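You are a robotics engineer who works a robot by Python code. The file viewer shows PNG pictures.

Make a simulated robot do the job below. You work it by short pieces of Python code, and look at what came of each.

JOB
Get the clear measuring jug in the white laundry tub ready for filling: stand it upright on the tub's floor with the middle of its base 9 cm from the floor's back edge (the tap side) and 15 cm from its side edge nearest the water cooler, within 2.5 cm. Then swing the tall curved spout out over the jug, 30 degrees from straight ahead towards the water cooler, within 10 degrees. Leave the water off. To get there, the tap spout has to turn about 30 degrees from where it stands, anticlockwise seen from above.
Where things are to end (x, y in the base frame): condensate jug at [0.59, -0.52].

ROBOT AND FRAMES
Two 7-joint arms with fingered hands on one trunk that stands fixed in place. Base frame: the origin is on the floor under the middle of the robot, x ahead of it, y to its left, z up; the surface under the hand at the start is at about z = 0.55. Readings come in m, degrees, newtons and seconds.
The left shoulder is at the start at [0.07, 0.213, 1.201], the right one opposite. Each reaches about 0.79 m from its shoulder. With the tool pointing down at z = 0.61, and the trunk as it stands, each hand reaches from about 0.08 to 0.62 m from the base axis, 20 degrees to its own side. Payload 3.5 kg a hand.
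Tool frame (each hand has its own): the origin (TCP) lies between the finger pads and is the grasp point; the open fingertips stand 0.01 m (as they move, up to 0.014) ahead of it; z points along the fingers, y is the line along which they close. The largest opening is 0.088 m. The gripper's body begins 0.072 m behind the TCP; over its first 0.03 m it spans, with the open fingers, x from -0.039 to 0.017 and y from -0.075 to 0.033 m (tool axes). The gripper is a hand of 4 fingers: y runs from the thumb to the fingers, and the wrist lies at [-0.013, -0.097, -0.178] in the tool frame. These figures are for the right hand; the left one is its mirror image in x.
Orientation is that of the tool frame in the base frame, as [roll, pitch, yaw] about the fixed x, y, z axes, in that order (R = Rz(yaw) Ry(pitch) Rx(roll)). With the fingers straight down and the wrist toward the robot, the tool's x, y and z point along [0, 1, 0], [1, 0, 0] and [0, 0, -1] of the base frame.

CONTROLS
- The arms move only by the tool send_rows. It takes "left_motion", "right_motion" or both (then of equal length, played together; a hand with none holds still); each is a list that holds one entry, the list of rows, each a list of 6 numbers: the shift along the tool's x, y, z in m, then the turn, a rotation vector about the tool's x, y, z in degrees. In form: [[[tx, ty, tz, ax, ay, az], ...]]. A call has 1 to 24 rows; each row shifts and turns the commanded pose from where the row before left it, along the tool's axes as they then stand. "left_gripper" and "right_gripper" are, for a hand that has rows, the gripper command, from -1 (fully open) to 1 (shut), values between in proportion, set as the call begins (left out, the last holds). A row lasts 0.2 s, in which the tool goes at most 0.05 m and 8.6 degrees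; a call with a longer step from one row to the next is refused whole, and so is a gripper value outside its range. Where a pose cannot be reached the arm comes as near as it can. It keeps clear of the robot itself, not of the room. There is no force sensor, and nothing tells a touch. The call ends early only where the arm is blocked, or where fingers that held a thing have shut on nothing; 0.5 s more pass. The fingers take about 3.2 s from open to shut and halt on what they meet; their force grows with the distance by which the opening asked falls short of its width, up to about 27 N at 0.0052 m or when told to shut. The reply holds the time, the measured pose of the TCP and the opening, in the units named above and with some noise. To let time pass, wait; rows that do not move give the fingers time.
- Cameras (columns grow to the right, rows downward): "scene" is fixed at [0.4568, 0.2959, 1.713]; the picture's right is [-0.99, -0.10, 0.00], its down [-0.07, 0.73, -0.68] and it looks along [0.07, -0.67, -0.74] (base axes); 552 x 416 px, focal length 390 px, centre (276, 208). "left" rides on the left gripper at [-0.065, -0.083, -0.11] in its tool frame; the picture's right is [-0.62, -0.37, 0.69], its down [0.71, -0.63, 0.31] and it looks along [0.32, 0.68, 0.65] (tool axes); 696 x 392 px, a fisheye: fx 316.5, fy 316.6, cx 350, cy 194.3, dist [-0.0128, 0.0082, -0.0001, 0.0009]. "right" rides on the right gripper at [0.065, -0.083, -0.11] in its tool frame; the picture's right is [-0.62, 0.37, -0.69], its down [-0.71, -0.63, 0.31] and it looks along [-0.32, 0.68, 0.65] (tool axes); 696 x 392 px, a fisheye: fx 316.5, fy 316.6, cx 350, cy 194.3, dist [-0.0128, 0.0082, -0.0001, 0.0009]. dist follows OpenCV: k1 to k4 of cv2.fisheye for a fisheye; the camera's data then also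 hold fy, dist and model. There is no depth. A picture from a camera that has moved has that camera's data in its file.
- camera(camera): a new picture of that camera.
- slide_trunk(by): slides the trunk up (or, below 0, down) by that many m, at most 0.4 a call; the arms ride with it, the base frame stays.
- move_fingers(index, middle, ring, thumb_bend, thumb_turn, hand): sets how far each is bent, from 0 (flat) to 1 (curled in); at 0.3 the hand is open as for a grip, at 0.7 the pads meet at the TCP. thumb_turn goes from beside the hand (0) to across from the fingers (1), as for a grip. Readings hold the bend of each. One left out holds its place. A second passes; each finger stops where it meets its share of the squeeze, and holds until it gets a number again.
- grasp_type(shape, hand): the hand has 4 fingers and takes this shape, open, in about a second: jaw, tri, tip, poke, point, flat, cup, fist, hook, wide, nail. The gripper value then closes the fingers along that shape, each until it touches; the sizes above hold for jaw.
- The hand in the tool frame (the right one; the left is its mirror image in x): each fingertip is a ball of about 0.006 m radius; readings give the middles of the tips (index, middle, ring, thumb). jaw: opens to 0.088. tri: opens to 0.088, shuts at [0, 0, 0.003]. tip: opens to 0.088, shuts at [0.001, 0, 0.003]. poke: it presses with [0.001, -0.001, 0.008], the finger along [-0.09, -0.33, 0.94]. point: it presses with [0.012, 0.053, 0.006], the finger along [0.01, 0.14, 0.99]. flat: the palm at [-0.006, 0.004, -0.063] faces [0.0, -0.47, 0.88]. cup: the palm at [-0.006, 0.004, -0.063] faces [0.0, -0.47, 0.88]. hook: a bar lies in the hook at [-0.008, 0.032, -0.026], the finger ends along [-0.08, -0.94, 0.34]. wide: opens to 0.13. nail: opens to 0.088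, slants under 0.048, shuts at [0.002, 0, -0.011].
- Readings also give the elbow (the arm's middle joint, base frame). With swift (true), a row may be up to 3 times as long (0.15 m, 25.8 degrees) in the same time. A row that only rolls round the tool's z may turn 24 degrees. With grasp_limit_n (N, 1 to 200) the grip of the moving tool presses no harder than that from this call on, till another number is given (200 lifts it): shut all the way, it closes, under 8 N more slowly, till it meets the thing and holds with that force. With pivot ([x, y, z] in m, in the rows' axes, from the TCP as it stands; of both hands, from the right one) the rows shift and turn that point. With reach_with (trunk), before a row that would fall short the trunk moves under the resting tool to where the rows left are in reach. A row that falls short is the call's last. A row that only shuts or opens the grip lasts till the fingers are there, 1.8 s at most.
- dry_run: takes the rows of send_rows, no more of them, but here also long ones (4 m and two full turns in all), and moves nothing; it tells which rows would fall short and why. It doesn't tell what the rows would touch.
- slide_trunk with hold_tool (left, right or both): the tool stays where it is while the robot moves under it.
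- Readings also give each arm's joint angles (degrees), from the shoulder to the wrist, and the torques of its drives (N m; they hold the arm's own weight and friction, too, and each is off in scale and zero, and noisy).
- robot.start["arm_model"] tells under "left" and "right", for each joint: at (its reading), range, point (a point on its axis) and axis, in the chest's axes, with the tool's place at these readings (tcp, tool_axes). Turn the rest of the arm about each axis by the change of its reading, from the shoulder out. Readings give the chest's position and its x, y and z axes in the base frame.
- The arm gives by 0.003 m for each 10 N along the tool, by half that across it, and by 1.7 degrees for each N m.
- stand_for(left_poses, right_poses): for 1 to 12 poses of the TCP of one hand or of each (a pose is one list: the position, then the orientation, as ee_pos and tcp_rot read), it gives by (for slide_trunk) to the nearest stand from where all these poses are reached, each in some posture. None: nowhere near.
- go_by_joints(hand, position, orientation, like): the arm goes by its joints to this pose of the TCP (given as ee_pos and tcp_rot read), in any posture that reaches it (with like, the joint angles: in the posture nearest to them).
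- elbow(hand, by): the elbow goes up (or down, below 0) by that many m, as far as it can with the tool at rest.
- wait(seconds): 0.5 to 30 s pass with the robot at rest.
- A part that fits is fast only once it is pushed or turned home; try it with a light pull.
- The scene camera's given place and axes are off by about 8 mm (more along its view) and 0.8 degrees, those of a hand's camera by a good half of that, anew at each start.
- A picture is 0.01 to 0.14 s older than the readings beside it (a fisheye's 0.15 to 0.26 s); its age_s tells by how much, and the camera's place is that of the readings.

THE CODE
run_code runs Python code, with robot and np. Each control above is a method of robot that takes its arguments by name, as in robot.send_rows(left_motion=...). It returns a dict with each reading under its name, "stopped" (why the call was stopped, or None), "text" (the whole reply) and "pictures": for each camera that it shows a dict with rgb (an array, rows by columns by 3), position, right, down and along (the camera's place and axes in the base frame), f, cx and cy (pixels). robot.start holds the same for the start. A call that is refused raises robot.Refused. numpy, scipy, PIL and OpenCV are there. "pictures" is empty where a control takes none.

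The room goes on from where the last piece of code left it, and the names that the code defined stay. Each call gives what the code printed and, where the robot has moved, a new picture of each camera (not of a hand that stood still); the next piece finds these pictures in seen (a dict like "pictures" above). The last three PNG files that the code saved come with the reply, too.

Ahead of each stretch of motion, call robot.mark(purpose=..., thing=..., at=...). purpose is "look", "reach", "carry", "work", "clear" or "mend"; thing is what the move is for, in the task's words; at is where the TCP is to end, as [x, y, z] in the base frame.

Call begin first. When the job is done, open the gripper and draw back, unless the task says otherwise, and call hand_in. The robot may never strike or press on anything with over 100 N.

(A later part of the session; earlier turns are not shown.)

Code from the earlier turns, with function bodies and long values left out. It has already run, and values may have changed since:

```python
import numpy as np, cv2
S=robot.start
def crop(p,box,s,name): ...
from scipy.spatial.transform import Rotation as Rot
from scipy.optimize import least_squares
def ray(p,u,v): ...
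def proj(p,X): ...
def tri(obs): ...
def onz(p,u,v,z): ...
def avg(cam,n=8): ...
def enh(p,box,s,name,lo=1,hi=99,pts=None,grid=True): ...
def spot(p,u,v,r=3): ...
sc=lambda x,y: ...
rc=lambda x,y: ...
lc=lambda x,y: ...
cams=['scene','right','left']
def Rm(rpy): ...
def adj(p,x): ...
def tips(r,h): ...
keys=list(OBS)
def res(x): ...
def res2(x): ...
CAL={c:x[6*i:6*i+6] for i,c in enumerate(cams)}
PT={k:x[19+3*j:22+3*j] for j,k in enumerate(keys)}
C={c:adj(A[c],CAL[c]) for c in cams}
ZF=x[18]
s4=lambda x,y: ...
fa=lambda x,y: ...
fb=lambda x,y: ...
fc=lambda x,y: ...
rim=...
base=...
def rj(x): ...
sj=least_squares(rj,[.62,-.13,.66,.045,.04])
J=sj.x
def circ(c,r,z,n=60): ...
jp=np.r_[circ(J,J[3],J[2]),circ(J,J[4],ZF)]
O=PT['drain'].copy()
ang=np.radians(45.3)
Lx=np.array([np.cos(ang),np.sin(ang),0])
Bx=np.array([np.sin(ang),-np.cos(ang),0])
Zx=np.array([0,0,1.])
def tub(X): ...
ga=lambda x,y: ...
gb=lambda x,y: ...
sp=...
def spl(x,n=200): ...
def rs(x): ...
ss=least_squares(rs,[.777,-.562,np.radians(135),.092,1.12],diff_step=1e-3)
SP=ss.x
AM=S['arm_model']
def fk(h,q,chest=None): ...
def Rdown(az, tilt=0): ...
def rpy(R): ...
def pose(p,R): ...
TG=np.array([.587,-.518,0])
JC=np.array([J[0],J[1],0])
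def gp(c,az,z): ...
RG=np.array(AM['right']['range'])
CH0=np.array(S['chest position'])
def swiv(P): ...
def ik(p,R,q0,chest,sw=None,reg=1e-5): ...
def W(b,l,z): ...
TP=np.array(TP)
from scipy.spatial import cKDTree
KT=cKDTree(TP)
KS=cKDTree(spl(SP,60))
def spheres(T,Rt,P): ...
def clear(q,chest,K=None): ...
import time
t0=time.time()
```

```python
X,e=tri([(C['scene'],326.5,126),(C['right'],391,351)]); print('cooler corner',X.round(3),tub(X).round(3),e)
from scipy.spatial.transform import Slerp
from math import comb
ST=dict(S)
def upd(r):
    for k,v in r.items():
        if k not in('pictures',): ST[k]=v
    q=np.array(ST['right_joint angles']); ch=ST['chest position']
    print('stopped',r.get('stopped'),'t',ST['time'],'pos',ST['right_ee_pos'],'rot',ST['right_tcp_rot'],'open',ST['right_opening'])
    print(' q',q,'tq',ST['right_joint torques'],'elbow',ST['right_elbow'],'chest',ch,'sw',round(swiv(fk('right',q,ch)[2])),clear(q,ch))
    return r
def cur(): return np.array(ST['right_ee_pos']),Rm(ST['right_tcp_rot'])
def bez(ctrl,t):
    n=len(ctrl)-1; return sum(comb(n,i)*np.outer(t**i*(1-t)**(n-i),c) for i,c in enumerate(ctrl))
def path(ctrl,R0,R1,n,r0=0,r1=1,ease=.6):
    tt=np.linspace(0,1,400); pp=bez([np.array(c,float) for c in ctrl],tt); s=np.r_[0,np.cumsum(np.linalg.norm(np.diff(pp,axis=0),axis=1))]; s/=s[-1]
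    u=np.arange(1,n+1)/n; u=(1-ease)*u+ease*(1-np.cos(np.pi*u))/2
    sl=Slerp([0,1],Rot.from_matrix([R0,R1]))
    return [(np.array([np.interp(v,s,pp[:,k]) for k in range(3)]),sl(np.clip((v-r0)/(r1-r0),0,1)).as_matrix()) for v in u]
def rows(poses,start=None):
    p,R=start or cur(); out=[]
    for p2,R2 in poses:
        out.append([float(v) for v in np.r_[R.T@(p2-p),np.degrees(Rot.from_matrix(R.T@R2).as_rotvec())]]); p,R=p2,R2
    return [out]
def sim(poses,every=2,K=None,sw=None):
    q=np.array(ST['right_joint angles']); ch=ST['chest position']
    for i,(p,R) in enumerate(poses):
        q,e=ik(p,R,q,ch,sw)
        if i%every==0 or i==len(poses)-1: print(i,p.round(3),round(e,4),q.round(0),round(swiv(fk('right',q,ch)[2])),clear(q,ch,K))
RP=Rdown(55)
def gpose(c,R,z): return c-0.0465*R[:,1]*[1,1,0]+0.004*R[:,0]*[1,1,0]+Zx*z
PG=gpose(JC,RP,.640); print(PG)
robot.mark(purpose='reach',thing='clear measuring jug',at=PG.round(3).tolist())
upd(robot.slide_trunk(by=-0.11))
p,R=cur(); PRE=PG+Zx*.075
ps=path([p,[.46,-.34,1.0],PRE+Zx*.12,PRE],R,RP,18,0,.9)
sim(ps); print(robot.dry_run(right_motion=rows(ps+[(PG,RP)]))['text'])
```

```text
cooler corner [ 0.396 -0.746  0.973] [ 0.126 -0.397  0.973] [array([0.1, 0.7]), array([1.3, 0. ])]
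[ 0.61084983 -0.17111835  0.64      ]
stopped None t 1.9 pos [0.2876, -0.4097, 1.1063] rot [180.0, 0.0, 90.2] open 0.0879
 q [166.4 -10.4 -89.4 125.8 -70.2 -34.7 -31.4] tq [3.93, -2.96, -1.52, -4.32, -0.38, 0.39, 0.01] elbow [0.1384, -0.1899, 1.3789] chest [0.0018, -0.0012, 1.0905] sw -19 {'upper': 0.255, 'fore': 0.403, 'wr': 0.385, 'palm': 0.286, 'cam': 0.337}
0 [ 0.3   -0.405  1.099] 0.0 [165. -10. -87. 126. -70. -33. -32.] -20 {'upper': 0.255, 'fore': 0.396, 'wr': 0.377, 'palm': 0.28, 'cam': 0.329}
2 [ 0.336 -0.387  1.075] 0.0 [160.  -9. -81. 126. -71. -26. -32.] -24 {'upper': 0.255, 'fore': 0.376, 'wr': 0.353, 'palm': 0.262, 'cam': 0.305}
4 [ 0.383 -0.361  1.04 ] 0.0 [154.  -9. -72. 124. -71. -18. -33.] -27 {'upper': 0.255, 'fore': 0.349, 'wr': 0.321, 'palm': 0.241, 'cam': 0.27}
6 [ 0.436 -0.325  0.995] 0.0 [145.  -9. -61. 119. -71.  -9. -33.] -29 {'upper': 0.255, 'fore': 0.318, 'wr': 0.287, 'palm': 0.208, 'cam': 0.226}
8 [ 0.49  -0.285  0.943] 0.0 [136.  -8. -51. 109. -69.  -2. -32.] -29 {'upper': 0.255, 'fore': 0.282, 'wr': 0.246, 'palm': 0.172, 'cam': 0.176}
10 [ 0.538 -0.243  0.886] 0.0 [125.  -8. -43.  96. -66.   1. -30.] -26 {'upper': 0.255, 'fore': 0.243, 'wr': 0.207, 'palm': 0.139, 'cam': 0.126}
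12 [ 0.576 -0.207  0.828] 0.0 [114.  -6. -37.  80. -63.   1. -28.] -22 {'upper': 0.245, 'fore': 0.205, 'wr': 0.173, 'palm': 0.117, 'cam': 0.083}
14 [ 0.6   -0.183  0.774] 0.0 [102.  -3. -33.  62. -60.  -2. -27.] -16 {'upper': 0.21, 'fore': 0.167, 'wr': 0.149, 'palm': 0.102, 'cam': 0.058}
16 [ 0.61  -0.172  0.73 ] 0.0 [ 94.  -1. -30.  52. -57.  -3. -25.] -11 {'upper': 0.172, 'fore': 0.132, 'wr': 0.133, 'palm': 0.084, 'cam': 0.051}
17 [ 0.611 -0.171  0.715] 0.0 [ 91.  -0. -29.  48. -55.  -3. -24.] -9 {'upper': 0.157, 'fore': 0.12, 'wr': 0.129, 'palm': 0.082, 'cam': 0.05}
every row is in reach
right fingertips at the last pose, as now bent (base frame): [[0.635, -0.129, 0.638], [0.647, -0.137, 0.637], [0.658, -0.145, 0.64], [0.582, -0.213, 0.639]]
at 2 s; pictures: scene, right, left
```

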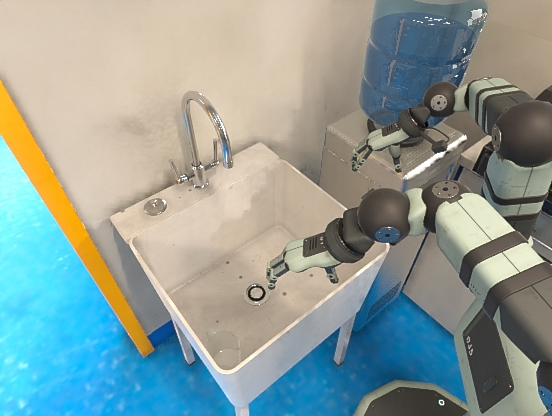

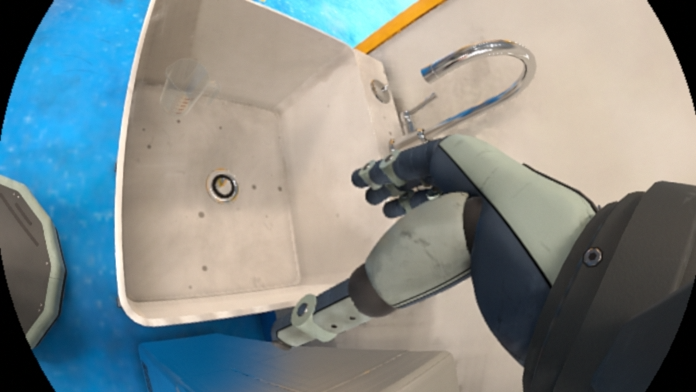

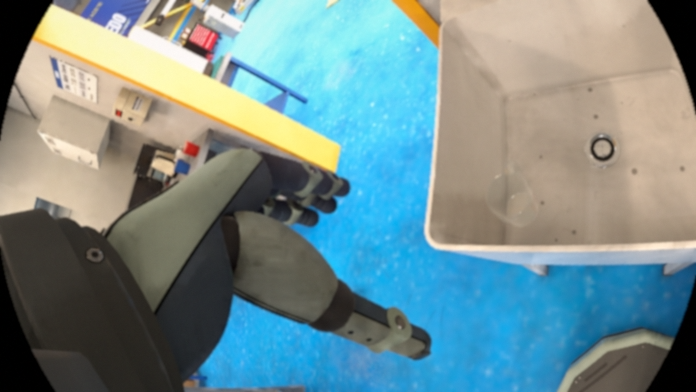

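```python
A2={c:avg(c,6) for c in cams}
def leftpts():
    T,Rt,P=fk('left',np.array(ST['left_joint angles']),ST['chest position'])
    pts=np.r_[np.linspace(P[3],P[4],10),np.linspace(P[4],P[5],4),np.linspace(P[5],T,8),[T+Rt@[-.072,-.092,-.12]],[T+Rt@[0,-.05,-.02]],[T+Rt@[0,.05,-.02]]]
    return cKDTree(pts)
KL=leftpts()
sim(ps,2,KL)
ps2=path([p,[.50,-.40,.98],[.56,-.27,.80],PRE+Zx*.05,PRE],R,RP,19,0,.9)
print(); sim(ps2,2,KL); print(); sim(ps2,2); print(); sim(ps2,3,KS)
print(np.abs(np.linalg.norm(np.array(rows(ps2)[0])[:,:3],axis=1)).max(), min(KS.query(a+b@[0,.06,-.03])[0] for a,b in ps2))
print(robot.dry_run(right_motion=rows(ps2+[(PG,RP)]))['text'])
```

```text
0 [ 0.3   -0.405  1.099] 0.0 [165. -10. -87. 126. -70. -33. -32.] -20 {'upper': 0.133, 'fore': 0.136, 'wr': 0.279, 'palm': 0.265, 'cam': 0.223}
2 [ 0.336 -0.387  1.075] 0.0 [160.  -9. -81. 126. -71. -26. -32.] -24 {'upper': 0.119, 'fore': 0.122, 'wr': 0.257, 'palm': 0.25, 'cam': 0.207}
4 [ 0.383 -0.361  1.04 ] 0.0 [154.  -9. -72. 124. -71. -18. -33.] -27 {'upper': 0.103, 'fore': 0.106, 'wr': 0.234, 'palm': 0.233, 'cam': 0.195}
6 [ 0.436 -0.325  0.995] 0.0 [145.  -9. -61. 119. -71.  -9. -33.] -29 {'upper': 0.068, 'fore': 0.071, 'wr': 0.219, 'palm': 0.221, 'cam': 0.199}
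8 [ 0.49  -0.285  0.943] 0.0 [136.  -8. -51. 109. -69.  -2. -32.] -29 {'upper': 0.026, 'fore': 0.029, 'wr': 0.215, 'palm': 0.231, 'cam': 0.207}
10 [ 0.538 -0.243  0.886] 0.0 [125.  -8. -43.  96. -66.   1. -30.] -26 {'upper': 0.017, 'fore': 0.02, 'wr': 0.231, 'palm': 0.231, 'cam': 0.21}
12 [ 0.576 -0.207  0.828] 0.0 [114.  -6. -37.  80. -63.   1. -28.] -22 {'upper': 0.057, 'fore': 0.06, 'wr': 0.238, 'palm': 0.244, 'cam': 0.238}
14 [ 0.6   -0.183  0.774] 0.0 [102.  -3. -33.  62. -60.  -2. -27.] -16 {'upper': 0.105, 'fore': 0.108, 'wr': 0.259, 'palm': 0.274, 'cam': 0.28}
16 [ 0.61  -0.172  0.73 ] 0.0 [ 94.  -1. -30.  52. -57.  -3. -25.] -11 {'upper': 0.129, 'fore': 0.132, 'wr': 0.279, 'palm': 0.302, 'cam': 0.315}
17 [ 0.611 -0.171  0.715] 0.0 [ 91.  -0. -29.  48. -55.  -3. -24.] -9 {'upper': 0.14, 'fore': 0.143, 'wr': 0.289, 'palm': 0.314, 'cam': 0.329}

0 [ 0.3   -0.409  1.099] 0.0 [165.  -9. -87. 125. -70. -32. -32.] -20 {'upper': 0.136, 'fore': 0.139, 'wr': 0.283, 'palm': 0.269, 'cam': 0.226}
2 [ 0.336 -0.405  1.075] 0.0 [160.  -6. -81. 123. -70. -27. -33.] -22 {'upper': 0.133, 'fore': 0.136, 'wr': 0.273, 'palm': 0.266, 'cam': 0.221}
4 [ 0.382 -0.394  1.038] 0.0 [154.  -3. -73. 119. -70. -19. -34.] -24 {'upper': 0.125, 'fore': 0.128, 'wr': 0.265, 'palm': 0.264, 'cam': 0.222}
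6 [ 0.433 -0.374  0.99 ] 0.0 [145.  -0. -63. 114. -69. -12. -35.] -24 {'upper': 0.094, 'fore': 0.097, 'wr': 0.263, 'palm': 0.265, 'cam': 0.235}
8 [ 0.482 -0.343  0.935] 0.0 [135.   2. -53. 106. -68.  -6. -36.] -24 {'upper': 0.068, 'fore': 0.071, 'wr': 0.266, 'palm': 0.278, 'cam': 0.26}
10 [ 0.525 -0.303  0.878] 0.0 [125.   2. -44.  95. -65.  -2. -36.] -22 {'upper': 0.06, 'fore': 0.063, 'wr': 0.279, 'palm': 0.285, 'cam': 0.259}
12 [ 0.56  -0.259  0.825] 0.0 [115.   1. -37.  83. -63.  -1. -34.] -20 {'upper': 0.077, 'fore': 0.08, 'wr': 0.279, 'palm': 0.281, 'cam': 0.27}
14 [ 0.586 -0.216  0.781] 0.0 [106.   0. -32.  69. -60.  -3. -32.] -16 {'upper': 0.109, 'fore': 0.112, 'wr': 0.276, 'palm': 0.286, 'cam': 0.288}
16 [ 0.604 -0.184  0.745] 0.0 [ 98.   0. -28.  57. -56.  -5. -29.] -10 {'upper': 0.126, 'fore': 0.129, 'wr': 0.278, 'palm': 0.297, 'cam': 0.307}
18 [ 0.611 -0.171  0.715] 0.0 [ 92.   1. -26.  49. -53.  -6. -27.] -7 {'upper': 0.142, 'fore': 0.145, 'wr': 0.29, 'palm': 0.314, 'cam': 0.329}

0 [ 0.3   -0.409  1.099] 0.0 [165.  -9. -87. 125. -70. -32. -32.] -20 {'upper': 0.255, 'fore': 0.397, 'wr': 0.377, 'palm': 0.28, 'cam': 0.329}
2 [ 0.336 -0.405  1.075] 0.0 [160.  -6. -81. 123. -70. -27. -33.] -22 {'upper': 0.255, 'fore': 0.377, 'wr': 0.353, 'palm': 0.26, 'cam': 0.305}
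4 [ 0.382 -0.394  1.038] 0.0 [154.  -3. -73. 119. -70. -19. -34.] -24 {'upper': 0.255, 'fore': 0.347, 'wr': 0.317, 'palm': 0.235, 'cam': 0.269}
6 [ 0.433 -0.374  0.99 ] 0.0 [145.  -0. -63. 114. -69. -12. -35.] -24 {'upper': 0.255, 'fore': 0.307, 'wr': 0.277, 'palm': 0.215, 'cam': 0.225}
8 [ 0.482 -0.343  0.935] 0.0 [135.   2. -53. 106. -68.  -6. -36.] -24 {'upper': 0.255, 'fore': 0.266, 'wr': 0.243, 'palm': 0.191, 'cam': 0.177}
10 [ 0.525 -0.303  0.878] 0.0 [125.   2. -44.  95. -65.  -2. -36.] -22 {'upper': 0.254, 'fore': 0.237, 'wr': 0.217, 'palm': 0.162, 'cam': 0.132}
12 [ 0.56  -0.259  0.825] 0.0 [115.   1. -37.  83. -63.  -1. -34.] -20 {'upper': 0.243, 'fore': 0.213, 'wr': 0.186, 'palm': 0.139, 'cam': 0.094}
14 [ 0.586 -0.216  0.781] 0.0 [106.   0. -32.  69. -60.  -3. -32.] -16 {'upper': 0.22, 'fore': 0.179, 'wr': 0.161, 'palm': 0.125, 'cam': 0.07}
16 [ 0.604 -0.184  0.745] 0.0 [ 98.   0. -28.  57. -56.  -5. -29.] -10 {'upper': 0.189, 'fore': 0.147, 'wr': 0.141, 'palm': 0.098, 'cam': 0.056}
18 [ 0.611 -0.171  0.715] 0.0 [ 92.   1. -26.  49. -53.  -6. -27.] -7 {'upper': 0.16, 'fore': 0.121, 'wr': 0.129, 'palm': 0.082, 'cam': 0.05}

0 [ 0.3   -0.409  1.099] 0.0 [165.  -9. -87. 125. -70. -32. -32.] -20 {'upper': 0.536, 'fore': 0.482, 'wr': 0.424, 'palm': 0.329, 'cam': 0.428}
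3 [ 0.358 -0.401  1.058] 0.0 [157.  -5. -77. 121. -70. -23. -33.] -23 {'upper': 0.497, 'fore': 0.412, 'wr': 0.355, 'palm': 0.266, 'cam': 0.372}
6 [ 0.433 -0.374  0.99 ] 0.0 [145.  -0. -63. 114. -69. -12. -35.] -24 {'upper': 0.425, 'fore': 0.31, 'wr': 0.262, 'palm': 0.19, 'cam': 0.305}
9 [ 0.504 -0.324  0.906] 0.0 [130.   2. -49. 101. -67.  -3. -36.] -23 {'upper': 0.353, 'fore': 0.205, 'wr': 0.179, 'palm': 0.145, 'cam': 0.253}
12 [ 0.56  -0.259  0.825] 0.0 [115.   1. -37.  83. -63.  -1. -34.] -20 {'upper': 0.308, 'fore': 0.134, 'wr': 0.138, 'palm': 0.138, 'cam': 0.245}
15 [ 0.597 -0.198  0.762] 0.0 [101.   1. -30.  61. -59.  -4. -31.] -13 {'upper': 0.289, 'fore': 0.12, 'wr': 0.132, 'palm': 0.164, 'cam': 0.274}
18 [ 0.611 -0.171  0.715] 0.0 [ 92.   1. -26.  49. -53.  -6. -27.] -7 {'upper': 0.289, 'fore': 0.15, 'wr': 0.162, 'palm': 0.206, 'cam': 0.313}
0.041117068551788906 0.1717200990777963
every row is in reach
right fingertips at the last pose, as now bent (base frame): [[0.635, -0.129, 0.638], [0.647, -0.137, 0.637], [0.659, -0.145, 0.64], [0.582, -0.213, 0.639]]
at 2 s; pictures: scene
```

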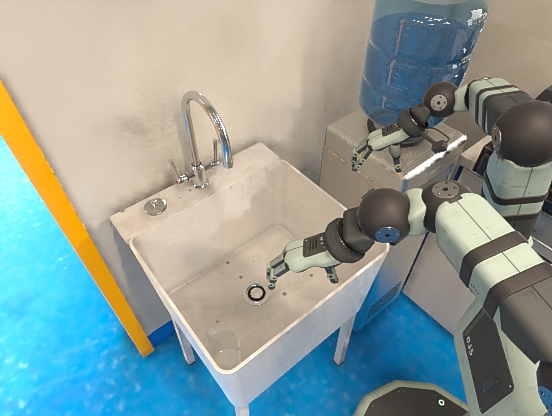

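```python
robot.mark(purpose='reach',thing='clear measuring jug',at=PG.round(3).tolist())
upd(robot.send_rows(right_motion=rows(ps2),right_gripper=0.1))
A3={c:avg(c,6) for c in cams}; C3={c:adj(A3[c],CAL[c]) for c in cams}
print(ST['right_fingertips'])
spots=np.array([PT[k] for k in keys])
enh(C3['right'],(100,0,480,392),3,'a.png',pts=np.r_[jp,spots,tips(ST,'right')])
enh(C3['left'],(440,100,640,280),5,'b.png',pts=np.r_[jp,spots,tips(ST,'right')])
```

```text
stopped None t 6.9 pos [0.6106, -0.1726, 0.714] rot [-179.8, -0.1, 144.8] open 0.039
 q [ 93.3   0.8 -24.3  52.1 -52.4  -5.9 -29. ] tq [18.35, -0.67, -1.38, -3.8, -0.4, 0.36, 0.06] elbow [0.3645, -0.2281, 1.083] chest [0.0031, -0.0011, 1.0911] sw -6 {'upper': 0.167, 'fore': 0.123, 'wr': 0.128, 'palm': 0.084, 'cam': 0.048}
[[0.0053, 0.0259, 0.0026], [-0.0089, 0.0259, 0.0029], [-0.0228, 0.0263, 0.0003], [0.0003, -0.0257, 0.0025]]
at 7 s; pictures: scene, right, a.png, b.png
```

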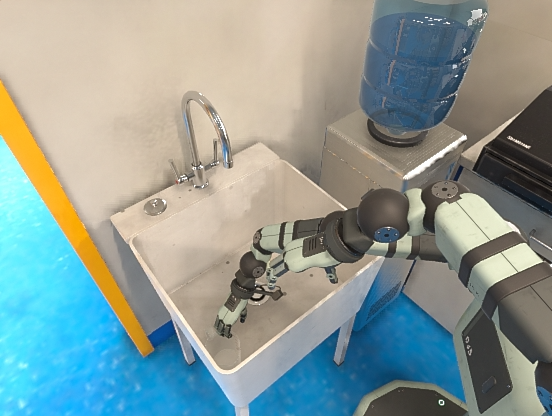

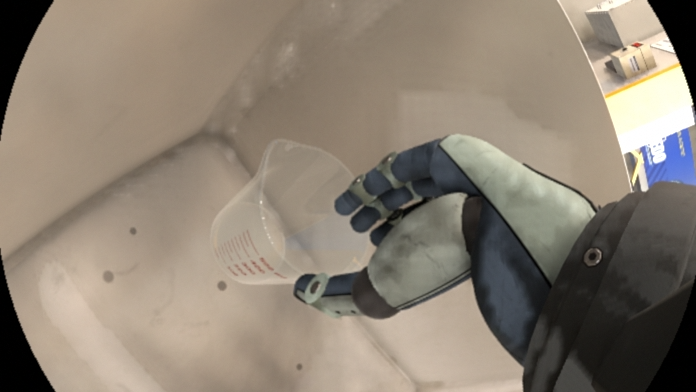

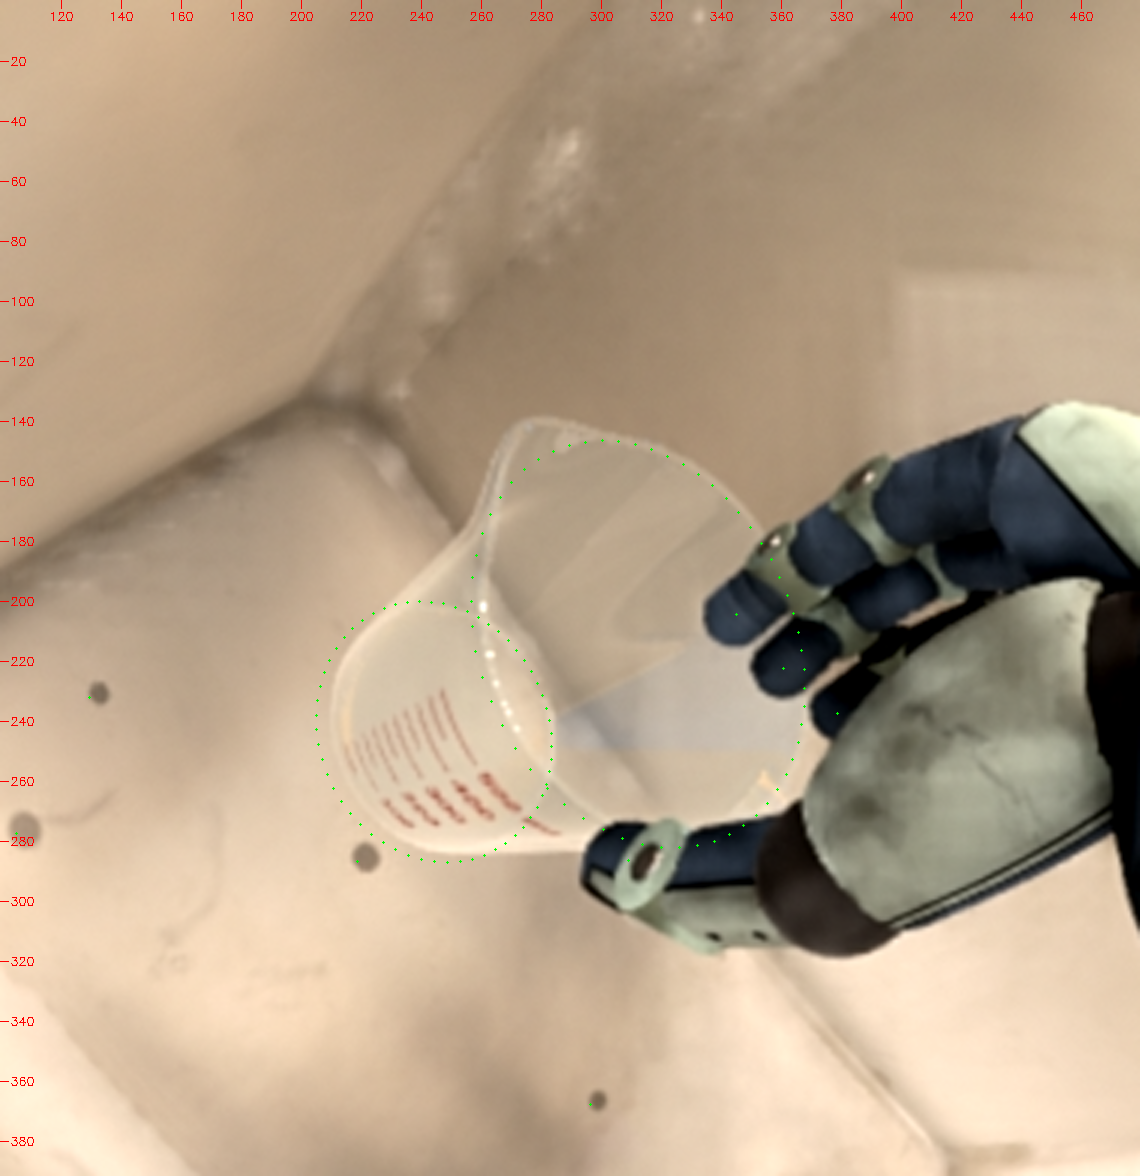

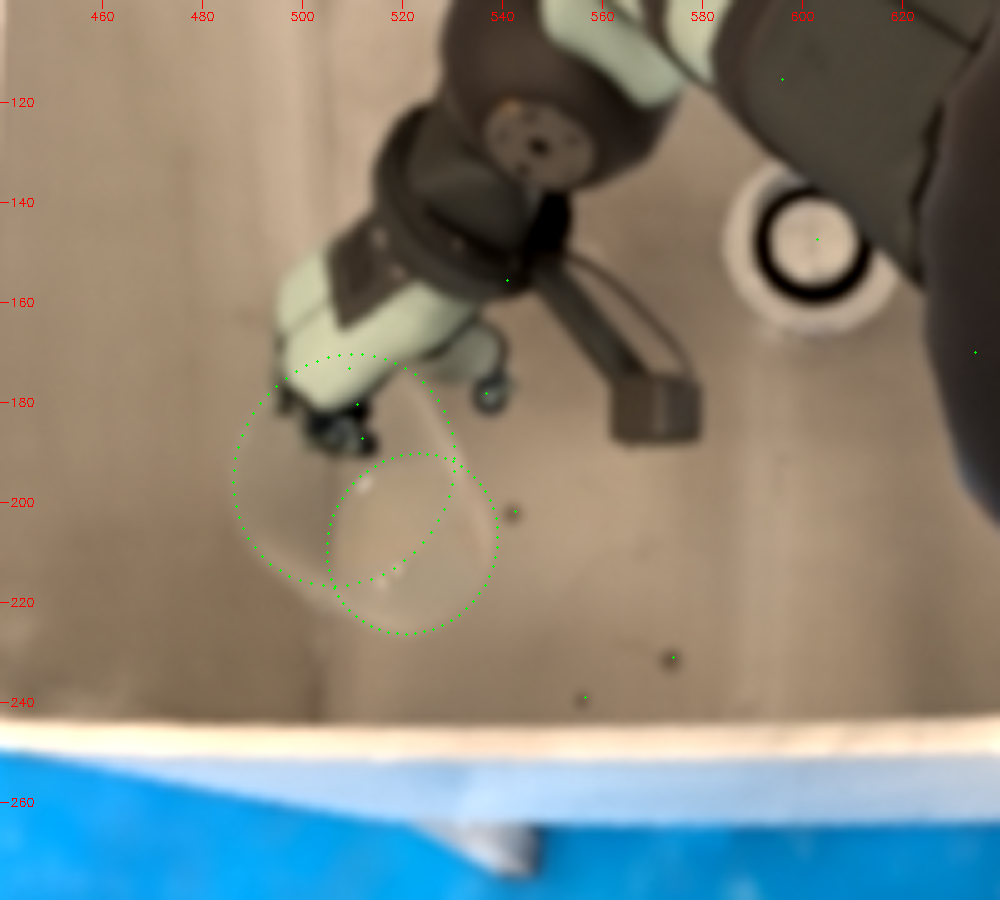

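```python
RG1=Rdown(55,-3.5); PG=gpose(JC,RP,.640)+RP[:,1]*0.002
p,R=cur(); ps=path([p,PG],R,RG1,6)
upd(robot.send_rows(right_motion=rows(ps)))
A4=avg('right',5)
upd(robot.send_rows(right_motion=[[[0]*6]],right_gripper=1))
print(ST['right_fingertips'],ST['right_bend'])
A5=avg('right',5)
enh(adj(A4,CAL['right']),(170,100,450,392),3,'a.png',pts=np.r_[jp,spots])
enh(adj(A5,CAL['right']),(170,100,450,392),3,'b.png',pts=np.r_[jp,spots,tips(ST,'right')])
```

```text
stopped None t 9.4 pos [0.612, -0.1693, 0.6399] rot [176.3, 0.0, 145.1] open 0.039
 q [ 75.5   6.7 -16.8  29.6 -49.6  -8.1 -28.8] tq [17.24, -0.05, -0.01, -4.93, -0.6, 0.32, 0.04] elbow [0.3462, -0.2587, 0.9901] chest [0.0031, -0.0013, 1.0911] sw 16 {'upper': 0.077, 'fore': 0.055, 'wr': 0.12, 'palm': 0.08, 'cam': 0.042}
stopped None t 11.5 pos [0.6115, -0.1694, 0.6399] rot [176.3, 0.0, 145.1] open 0.0001
 q [ 75.8   6.7 -17.   30.1 -49.6  -7.8 -28.9] tq [17.79, -0.04, -0.3, -4.04, -0.55, 0.37, 0.04] elbow [0.347, -0.2555, 0.9948] chest [0.0032, -0.0013, 1.0911] sw 15 {'upper': 0.078, 'fore': 0.057, 'wr': 0.121, 'palm': 0.08, 'cam': 0.042}
[[0.0072, 0.0058, 0.0035], [-0.008, 0.0034, 0.0027], [-0.0233, 0.007, 0.0004], [0.0011, -0.0059, 0.002]] [0.7, 0.71, 0.7, 0.7, 1.0]
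at 12 s; pictures: scene, right, a.png, b.png
```

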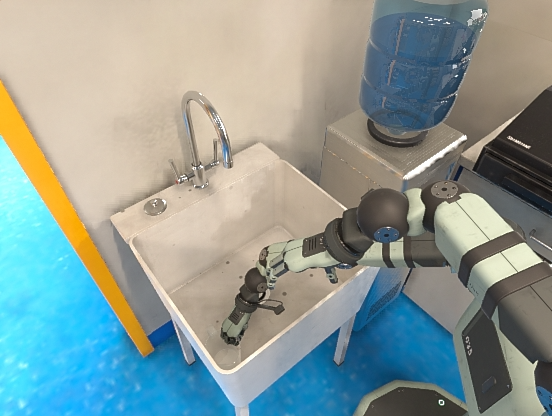

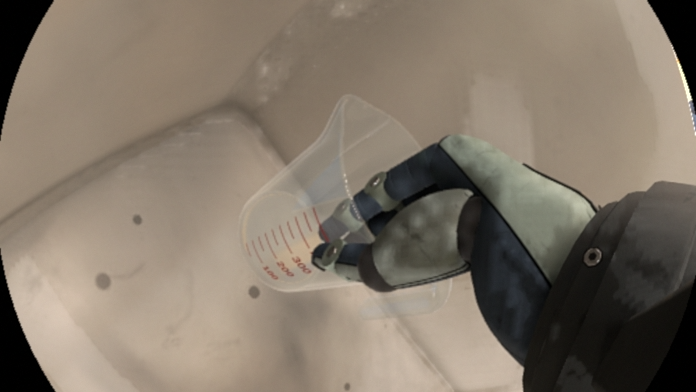

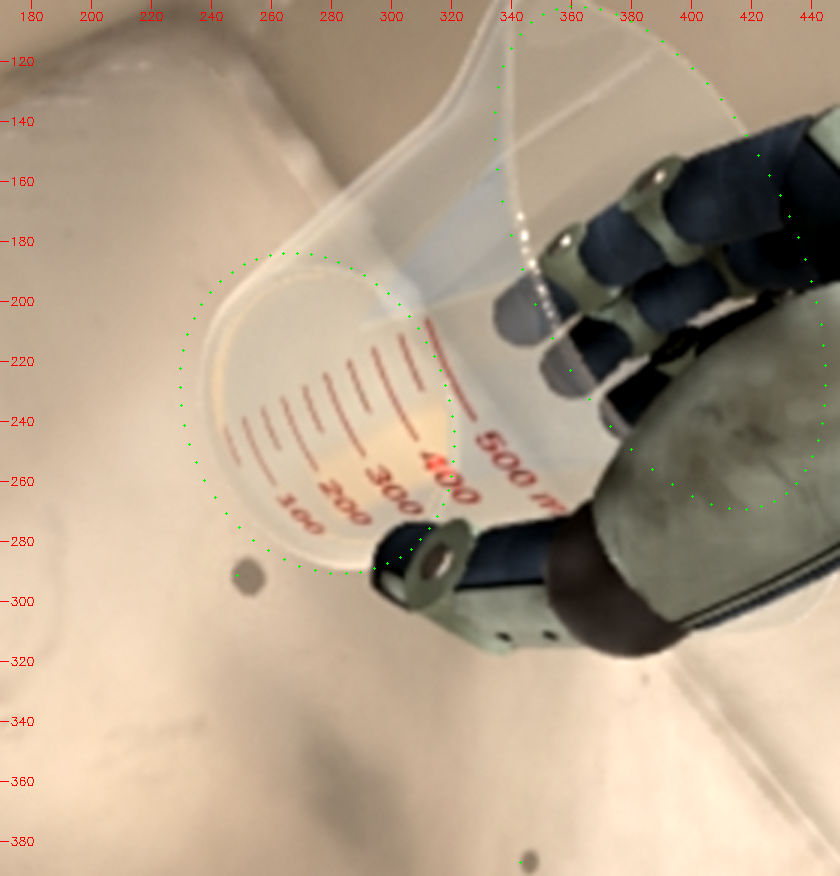

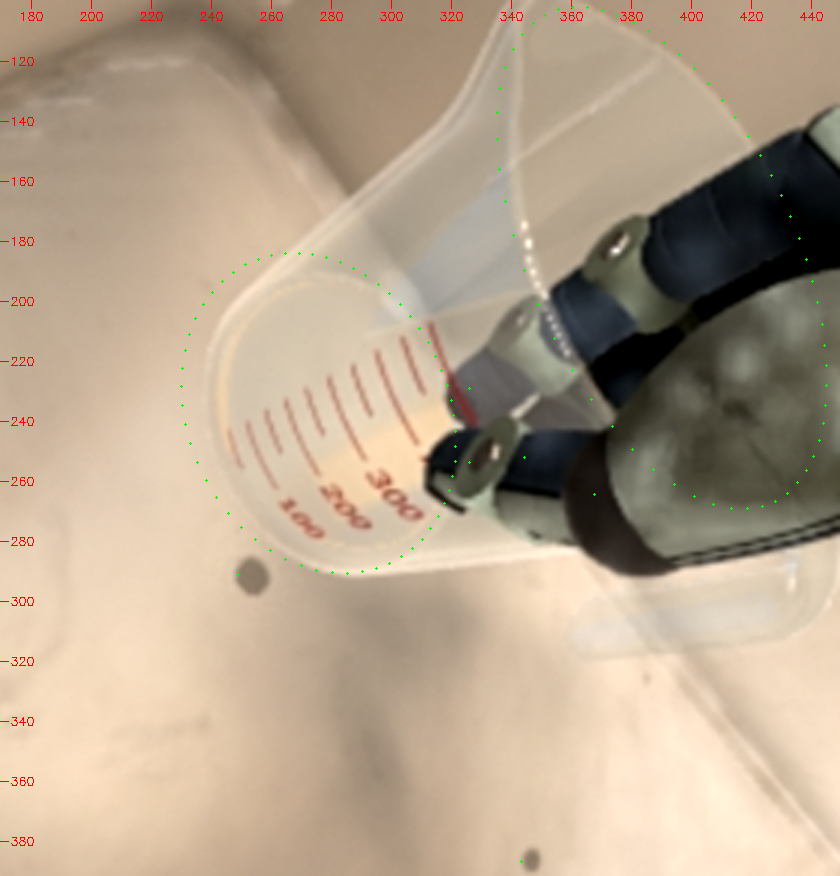

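```python
p,R=cur(); JB_t=R.T@(np.array([.6425,-.1355,ZF])-p); print('base in tool',JB_t)
RPL=Rdown(-20,-3.5); PPL=TG+Zx*ZF-RPL@JB_t; print(PPL)
robot.mark(purpose='carry',thing='clear measuring jug',at=PPL.round(3).tolist())
P1=p+Zx*.045-Lx*.025+Bx*.008
ps=path([p,p+Zx*.03,P1],R,RG1,5)
upd(robot.send_rows(right_motion=rows(ps)))
print(ST['right_fingertips'])
A6=avg('right',5)
enh(adj(A6,CAL['right']),(170,100,450,392),3,'a.png')
p,R=cur()
ps=path([p,p+(PPL-p)*[.3,.3,0]+Zx*.02,PPL+Zx*.065,PPL+Zx*.02],R,RPL,18); sim(ps); sim(ps,6,KS)
print(robot.dry_run(right_motion=rows(ps+[(PPL,RPL)]))['text'])
```

```text
base in tool [-0.00602896  0.03959034  0.09347019]
[ 0.54656657 -0.49686755  0.64005841]
stopped None t 13.6 pos [0.5999, -0.1932, 0.6843] rot [176.4, -0.1, 145.1] open 0.0001
 q [ 88.2   5.2 -23.5  49.8 -54.8  -1.6 -33.5] tq [17.82, -0.7, -0.46, -4.42, -0.67, 0.59, 0.1] elbow [0.3598, -0.2485, 1.0547] chest [0.0034, -0.0015, 1.0911] sw -4 {'upper': 0.141, 'fore': 0.106, 'wr': 0.132, 'palm': 0.108, 'cam': 0.054}
[[0.0049, 0.0082, 0.0041], [-0.0069, 0.004, 0.0029], [-0.0224, 0.0037, -0.0013], [0.0026, -0.0038, 0.0022]]
0 [ 0.598 -0.202  0.686] 0.0 [ 88.   6. -23.  50. -54.  -1. -33.] -5 {'upper': 0.142, 'fore': 0.108, 'wr': 0.136, 'palm': 0.116, 'cam': 0.057}
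2 [ 0.594 -0.227  0.69 ] 0.0 [ 91.   7. -24.  57. -53.   3. -33.] -8 {'upper': 0.157, 'fore': 0.117, 'wr': 0.14, 'palm': 0.129, 'cam': 0.061}
4 [ 0.588 -0.262  0.694] 0.0 [ 94.   9. -25.  64. -51.   7. -31.] -11 {'upper': 0.171, 'fore': 0.126, 'wr': 0.145, 'palm': 0.145, 'cam': 0.068}
6 [ 0.58  -0.304  0.697] 0.0 [ 96.  12. -26.  70. -47.  11. -29.] -13 {'upper': 0.181, 'fore': 0.134, 'wr': 0.15, 'palm': 0.15, 'cam': 0.078}
8 [ 0.572 -0.351  0.697] 0.0 [ 98.  15. -26.  73. -43.  14. -24.] -14 {'upper': 0.186, 'fore': 0.113, 'wr': 0.125, 'palm': 0.141, 'cam': 0.092}
10 [ 0.564 -0.397  0.696] 0.0 [ 99.  19. -26.  75. -37.  16. -18.] -15 {'upper': 0.188, 'fore': 0.091, 'wr': 0.102, 'palm': 0.111, 'cam': 0.11}
12 [ 0.557 -0.439  0.691] 0.0 [ 98.  22. -25.  74. -32.  17. -12.] -15 {'upper': 0.186, 'fore': 0.073, 'wr': 0.082, 'palm': 0.088, 'cam': 0.131}
14 [ 0.551 -0.473  0.682] 0.0 [ 97.  25. -23.  71. -26.  17.  -6.] -15 {'upper': 0.18, 'fore': 0.059, 'wr': 0.066, 'palm': 0.07, 'cam': 0.149}
16 [ 0.547 -0.494  0.668] 0.0 [ 94.  26. -21.  68. -21.  16.  -1.] -15 {'upper': 0.17, 'fore': 0.048, 'wr': 0.056, 'palm': 0.061, 'cam': 0.146}
17 [ 0.547 -0.497  0.66 ] 0.0 [ 92.  26. -20.  67. -19.  16.   1.] -15 {'upper': 0.164, 'fore': 0.047, 'wr': 0.057, 'palm': 0.061, 'cam': 0.147}
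0 [ 0.598 -0.202  0.686] 0.0 [ 88.   6. -23.  50. -54.  -1. -33.] -5 {'upper': 0.276, 'fore': 0.161, 'wr': 0.173, 'palm': 0.215, 'cam': 0.325}
6 [ 0.58  -0.304  0.697] 0.0 [ 96.  12. -26.  70. -47.  11. -29.] -13 {'upper': 0.265, 'fore': 0.169, 'wr': 0.181, 'palm': 0.205, 'cam': 0.304}
12 [ 0.557 -0.439  0.691] 0.0 [ 98.  22. -25.  74. -32.  17. -12.] -15 {'upper': 0.262, 'fore': 0.203, 'wr': 0.217, 'palm': 0.232, 'cam': 0.283}
17 [ 0.547 -0.497  0.66 ] 0.0 [ 92.  26. -20.  67. -19.  16.   1.] -15 {'upper': 0.266, 'fore': 0.221, 'wr': 0.238, 'palm': 0.261, 'cam': 0.294}
every row is in reach
right fingertips at the last pose, as now bent (base frame): [[0.556, -0.494, 0.639], [0.548, -0.504, 0.64], [0.543, -0.518, 0.644], [0.544, -0.492, 0.64]]
at 14 s; pictures: scene, right, a.png
```

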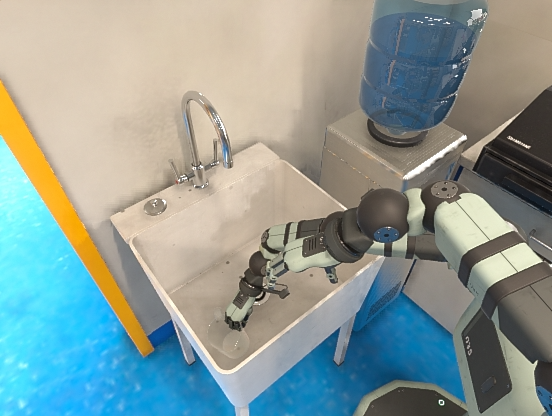

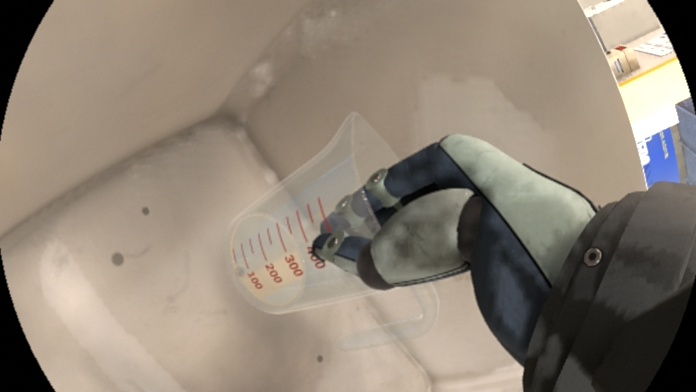

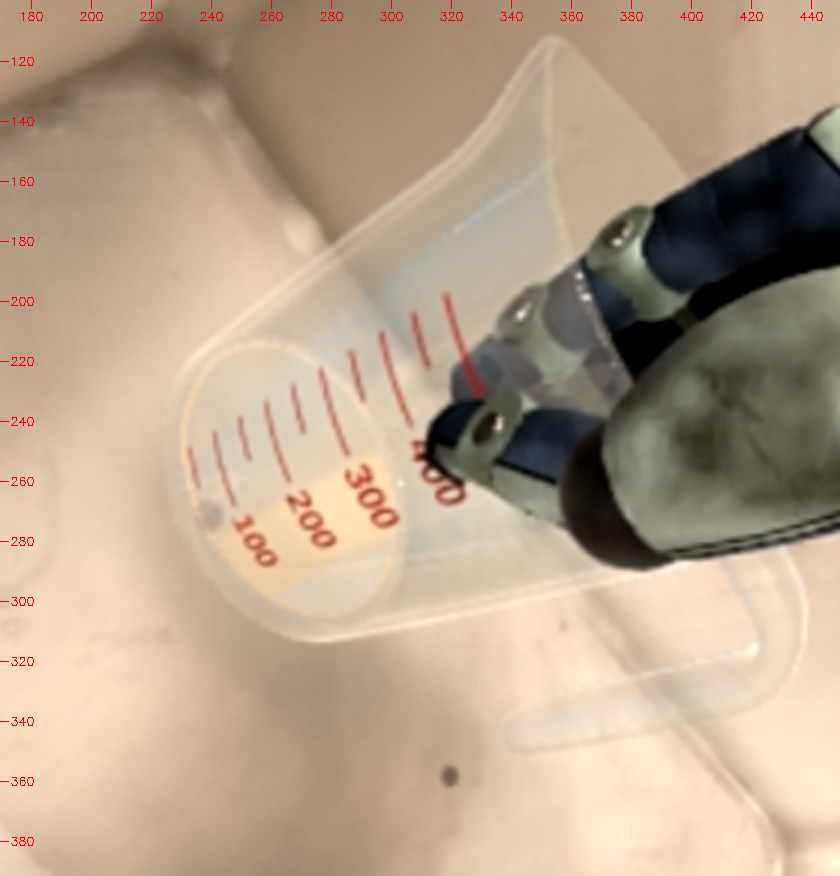

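```python
f3=lambda x,y:(170+x/3-.5,100+y/3-.5)
def relcam(p,pos,R):
    q=dict(p); q['position']=R.T@(p['position']-pos)
    for k in['right','down','along']: q[k]=R.T@p[k]
    return q
c5=adj(A5,CAL['right']); c6=adj(A6,CAL['right'])
# jug on floor in A5: fit centre from rim and inner base ring
rim5=[f3(*q) for q in [(513,160),(526,230),(533,277),(568,353),(600,402),(680,55),(745,140)]]
ring5=[f3(*q) for q in [(222,400),(245,320),(320,279),(380,290),(340,545)]]
def r5(x): return [1000*(np.linalg.norm(onz(c5,*q,x[2])[:2]-x[:2])-.048) for q in rim5]+[1000*(np.linalg.norm(onz(c5,*q,ZF+.003)[:2]-x[:2])-x[3]) for q in ring5]+[(x[2]-.665)*500]
s=least_squares(r5,[.642,-.135,.665,.036]); print(s.x,s.fun.round(1)); J5=s.x; JO=np.array([J5[0],J5[1],ZF])
def oncone(c,u,v):
    o,d=ray(c,u,v); ts=np.linspace(.05,.35,6000); X=o+np.outer(ts,d)-JO
    i=np.argmax(np.hypot(X[:,0],X[:,1])<.0395+(.049-.0395)*X[:,2]/.116); return X[i]
t5=[(430,322),(402,337),(377,351),(354,365),(329,377),(307,388),(286,399),(266,410),(247,421),(229,430),(425,394),(417,446),(373,418),(365,462),(325,436),(320,476),(277,490),(242,469)]
t6=[(446,293),(412,312),(381,331),(351,350),(321,367),(293,384),(266,401),(240,416),(214,432),(190,447),(430,368),(413,428),(366,403),(350,457),(305,434),(290,483),(236,507),(199,488)]
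JM=[oncone(c5,*f3(*q)) for q in t5]
lip=onz(c5,349,95.5,J5[2])-JO; print('lip',lip)
hd=-lip*[1,1,0]; hd/=np.linalg.norm(hd); nn=np.cross(hd,Zx)
o,d=ray(c5,*f3(580,637)); hend=o+d*((JO-o)@nn)/(d@nn)-JO; print('hend',hend)
JM=np.array(JM+[lip,hend]); print(JM.round(3))
ringM=circ([0,0],J5[3],.003,400); rimM=circ([0,0],.048,J5[2]-ZF,600)
def fitjug(c,uv,ring,x0):
    def f(x):
        Rj=Rot.from_rotvec(x[3:]).as_matrix(); r=(proj(c,JM@Rj.T+x[:3])-uv); r[-1]*=.3
        pr=proj(c,ringM@Rj.T+x[:3])
        return np.r_[r.ravel(),[np.linalg.norm(pr-q,axis=1).min() for q in ring]]
    s=least_squares(f,x0); print('rms',np.sqrt(np.mean(s.fun**2)).round(2)); return s.x
uv6=np.array([f3(*q) for q in t6+[(553,38),(515,728)]]); ring6=[f3(*q) for q in [(184,440),(205,365),(255,343),(340,382),(403,520),(335,617),(240,565)]]
x6=fitjug(c6,uv6,ring6,np.r_[JO+[-.02,-.04,.04],0,0,0]); Rj=Rot.from_rotvec(x6[3:]).as_matrix()
p,R=cur(); print(x6[:3],np.degrees(x6[3:]),'axis',Rj[:,2],'tilt',np.degrees(np.arccos(Rj[2,2])),'axis in tool',R.T@Rj[:,2],'base in tool',R.T@(x6[:3]-p))
enh(c6,(170,100,450,392),3,'a.png',pts=np.r_[JM,ringM[::8],rimM[::8]]@Rj.T+x6[:3])
cl=adj(avg('left',6),CAL['left']); enh(cl,(470,120,600,240),7,'b.png',pts=np.r_[JM,ringM[::8],rimM[::8]]@Rj.T+x6[:3])
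```

```text
[ 0.64352344 -0.13520341  0.66376091  0.03666716] [-0.3 -0.5  1.2  1.   0.7  2.6 -1.   0.3 -1.3 -1.2  1.9  0.3 -0.6]
lip [-0.03679925  0.04256297  0.11458141]
hend [ 0.05438519 -0.06290333  0.02786774]
[[-0.044 -0.016  0.09 ]
 [-0.043 -0.016  0.081]
 [-0.043 -0.016  0.073]
 [-0.042 -0.016  0.065]
 [-0.041 -0.015  0.056]
 [-0.041 -0.015  0.048]
 [-0.04  -0.015  0.038]
 [-0.039 -0.014  0.029]
 [-0.039 -0.014  0.019]
 [-0.038 -0.014  0.009]
 [-0.039 -0.025  0.081]
 [-0.033 -0.031  0.071]
 [-0.037 -0.025  0.064]
 [-0.032 -0.03   0.054]
 [-0.036 -0.024  0.047]
 [-0.031 -0.029  0.037]
 [-0.029 -0.028  0.017]
 [-0.033 -0.022  0.008]
 [-0.037  0.043  0.115]
 [ 0.054 -0.063  0.028]]
rms 0.86
[ 0.62165935 -0.17594062  0.58603305] [-10.01131441   9.60655867 -13.01758626] axis [0.18426945 0.15266455 0.97094712] tilt 13.84488466672504 axis in tool [-0.06208782  0.29115518 -0.95465898] base in tool [-0.00814258  0.02038298  0.09972954]
at 14 s; pictures: a.png, b.png
```

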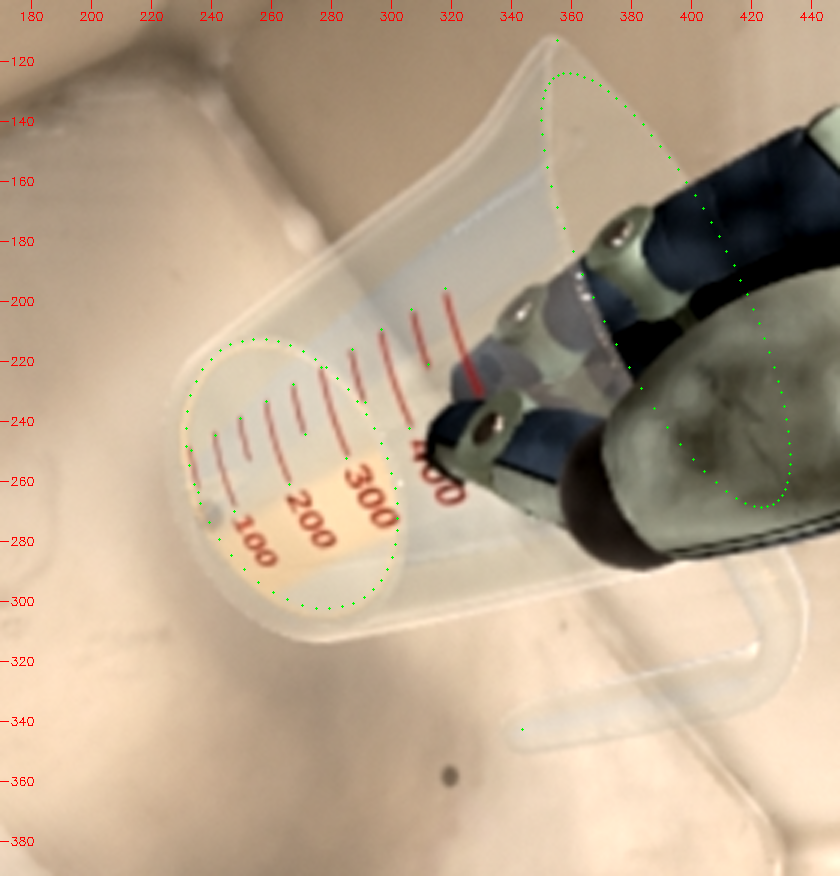

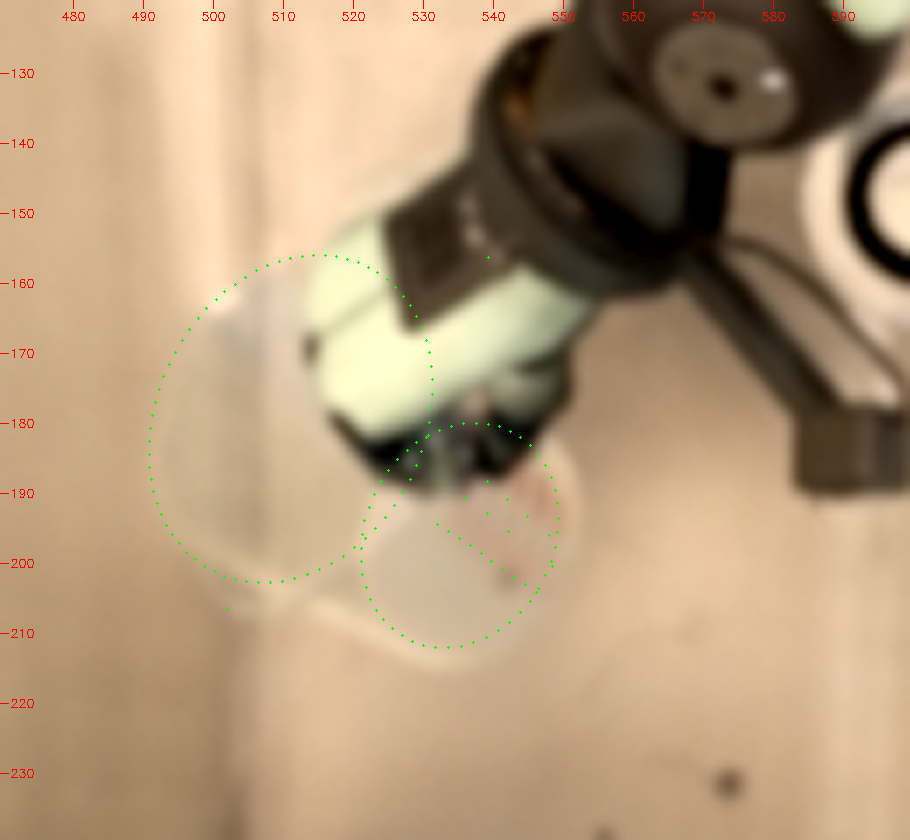

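```python
p,R=cur(); Rj_t=R.T@Rj; JB_t=R.T@(x6[:3]-p)
def level(az,Rj_t):
    R0=Rdown(az); a=R0@Rj_t[:,2]; ax=np.cross(a,Zx); return Rot.from_rotvec(ax/np.linalg.norm(ax)*np.arccos(a[2])).as_matrix()@R0
q0=np.array(ST['right_joint angles']); ch=ST['chest position']
for az in [-20,-30,-40,-50]:
    Rl=level(az,Rj_t); pl=TG+Zx*ZF-Rl@JB_t
    for sw in [-15,15,45]:
        q,e=ik(pl,Rl,q0,ch,sw); print(az,sw,pl.round(3),round(e,4),q.round(0),clear(q,ch))
```

```text
-20 -15 [ 0.546 -0.488  0.638] 0.0 [ 87.  25. -14.  71. -13.  38.  -1.] {'upper': 0.14, 'fore': 0.046, 'wr': 0.057, 'palm': 0.057, 'cam': 0.13}
-20 15 [ 0.546 -0.488  0.638] 0.0 [ 86.  42.  11.  71. -13.  34. -30.] {'upper': 0.138, 'fore': 0.023, 'wr': 0.036, 'palm': 0.057, 'cam': 0.13}
-20 45 [ 0.546 -0.488  0.638] 0.0 [ 73.  56.  45.  71. -10.  30. -57.] {'upper': 0.105, 'fore': -0.005, 'wr': 0.021, 'palm': 0.057, 'cam': 0.13}
-30 -15 [ 0.552 -0.482  0.638] 0.0 [87. 21. -9. 72.  5. 36. 14.] {'upper': 0.141, 'fore': 0.077, 'wr': 0.089, 'palm': 0.089, 'cam': 0.135}
-30 15 [ 0.552 -0.482  0.638] 0.0 [ 87.  38.  15.  72.   4.  38. -15.] {'upper': 0.143, 'fore': 0.064, 'wr': 0.082, 'palm': 0.089, 'cam': 0.135}
-30 45 [ 0.552 -0.482  0.638] 0.0 [ 75.  52.  46.  72.   2.  39. -45.] {'upper': 0.106, 'fore': 0.028, 'wr': 0.06, 'palm': 0.089, 'cam': 0.135}
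-40 -15 [ 0.559 -0.476  0.638] 0.0 [86. 17. -5. 68. 20. 30. 27.] {'upper': 0.133, 'fore': 0.065, 'wr': 0.096, 'palm': 0.122, 'cam': 0.146}
-40 15 [ 0.559 -0.476  0.638] 0.0 [85. 33. 21. 68. 22. 37. -1.] {'upper': 0.136, 'fore': 0.082, 'wr': 0.108, 'palm': 0.122, 'cam': 0.146}
-40 45 [ 0.559 -0.476  0.638] 0.0 [ 75.  47.  51.  69.  18.  44. -31.] {'upper': 0.103, 'fore': 0.06, 'wr': 0.105, 'palm': 0.122, 'cam': 0.146}
-50 -15 [ 0.567 -0.472  0.638] 0.0 [83. 14. -1. 61. 31. 20. 35.] {'upper': 0.118, 'fore': 0.054, 'wr': 0.09, 'palm': 0.127, 'cam': 0.162}
-50 15 [ 0.567 -0.472  0.638] 0.0 [81. 29. 27. 60. 36. 33.  9.] {'upper': 0.121, 'fore': 0.074, 'wr': 0.106, 'palm': 0.127, 'cam': 0.162}
-50 45 [ 0.567 -0.472  0.638] 0.0 [ 72.  41.  57.  61.  33.  45. -18.] {'upper': 0.101, 'fore': 0.078, 'wr': 0.118, 'palm': 0.127, 'cam': 0.162}
at 14 s; pictures: none, as the robot has not moved
```

```python
RPL=level(-37,Rj_t); PPL=TG+Zx*ZF-RPL@JB_t
ps=path([p,p+(PPL-p)*[.3,.3,0]+Zx*.02,PPL+Zx*.07,PPL+Zx*.022],R,RPL,19)
sim(ps,3)
d=robot.dry_run(right_motion=rows(ps+[(PPL,RPL)])); print(d['text'])
if 'every row is in reach' in d['text']:
    robot.mark(purpose='carry',thing='clear measuring jug',at=PPL.round(3).tolist())
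    upd(robot.send_rows(right_motion=rows(ps))); print(ST['right_fingertips'])
    p,R=cur(); mp=np.r_[JM,ringM[::8],rimM[::8]]; pts=mp@(R@Rj_t).T+p+R@JB_t
    C7={c:adj(avg(c,5),CAL[c]) for c in cams}
    enh(C7['right'],(170,100,450,392),3,'a.png',pts=np.r_[pts,spots])
    enh(C7['scene'],(230,190,340,300),8,'b.png',pts=pts)
```

```text
0 [ 0.599 -0.201  0.686] 0.0 [ 89.   6. -24.  51. -54.  -0. -33.] -5 {'upper': 0.143, 'fore': 0.107, 'wr': 0.134, 'palm': 0.115, 'cam': 0.056}
3 [ 0.593 -0.237  0.692] 0.0 [ 94.   6. -25.  65. -50.   9. -33.] -11 {'upper': 0.17, 'fore': 0.116, 'wr': 0.131, 'palm': 0.13, 'cam': 0.054}
6 [ 0.585 -0.29   0.697] 0.0 [ 98.   8. -24.  77. -42.  20. -29.] -13 {'upper': 0.189, 'fore': 0.117, 'wr': 0.124, 'palm': 0.124, 'cam': 0.057}
9 [ 0.576 -0.352  0.698] 0.0 [101.  12. -21.  84. -29.  30. -20.] -13 {'upper': 0.197, 'fore': 0.11, 'wr': 0.116, 'palm': 0.118, 'cam': 0.072}
12 [ 0.567 -0.412  0.694] 0.0 [101.  18. -15.  86. -11.  35.  -6.] -10 {'upper': 0.196, 'fore': 0.102, 'wr': 0.112, 'palm': 0.119, 'cam': 0.098}
15 [ 0.56  -0.459  0.681] 0.0 [98. 22. -7. 81.  6. 36.  6.] -6 {'upper': 0.183, 'fore': 0.096, 'wr': 0.11, 'palm': 0.111, 'cam': 0.128}
18 [ 0.557 -0.478  0.66 ] 0.0 [92. 24.  0. 75. 17. 35. 14.] -4 {'upper': 0.161, 'fore': 0.085, 'wr': 0.105, 'palm': 0.114, 'cam': 0.144}
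every row is in reach
right fingertips at the last pose, as now bent (base frame): [[0.567, -0.478, 0.639], [0.556, -0.485, 0.639], [0.546, -0.496, 0.644], [0.556, -0.473, 0.637]]
stopped None t 18.0 pos [0.5555, -0.4773, 0.6625] rot [163.0, 3.7, 52.2] open 0.0001
 q [93.3 22.7 -1.4 76.7 17.4 35.4 16.4] tq [15.73, -1.13, -0.51, -3.7, 0.44, 0.69, 0.01] elbow [0.3447, -0.3281, 1.0758] chest [0.003, -0.0028, 1.0907] sw -6 {'upper': 0.165, 'fore': 0.084, 'wr': 0.102, 'palm': 0.113, 'cam': 0.141}
[[0.0051, 0.0077, 0.0043], [-0.0069, 0.004, 0.0029], [-0.0219, 0.0055, -0.001], [0.0024, -0.0035, 0.002]]
at 18 s; pictures: scene, right, a.png, b.png
```

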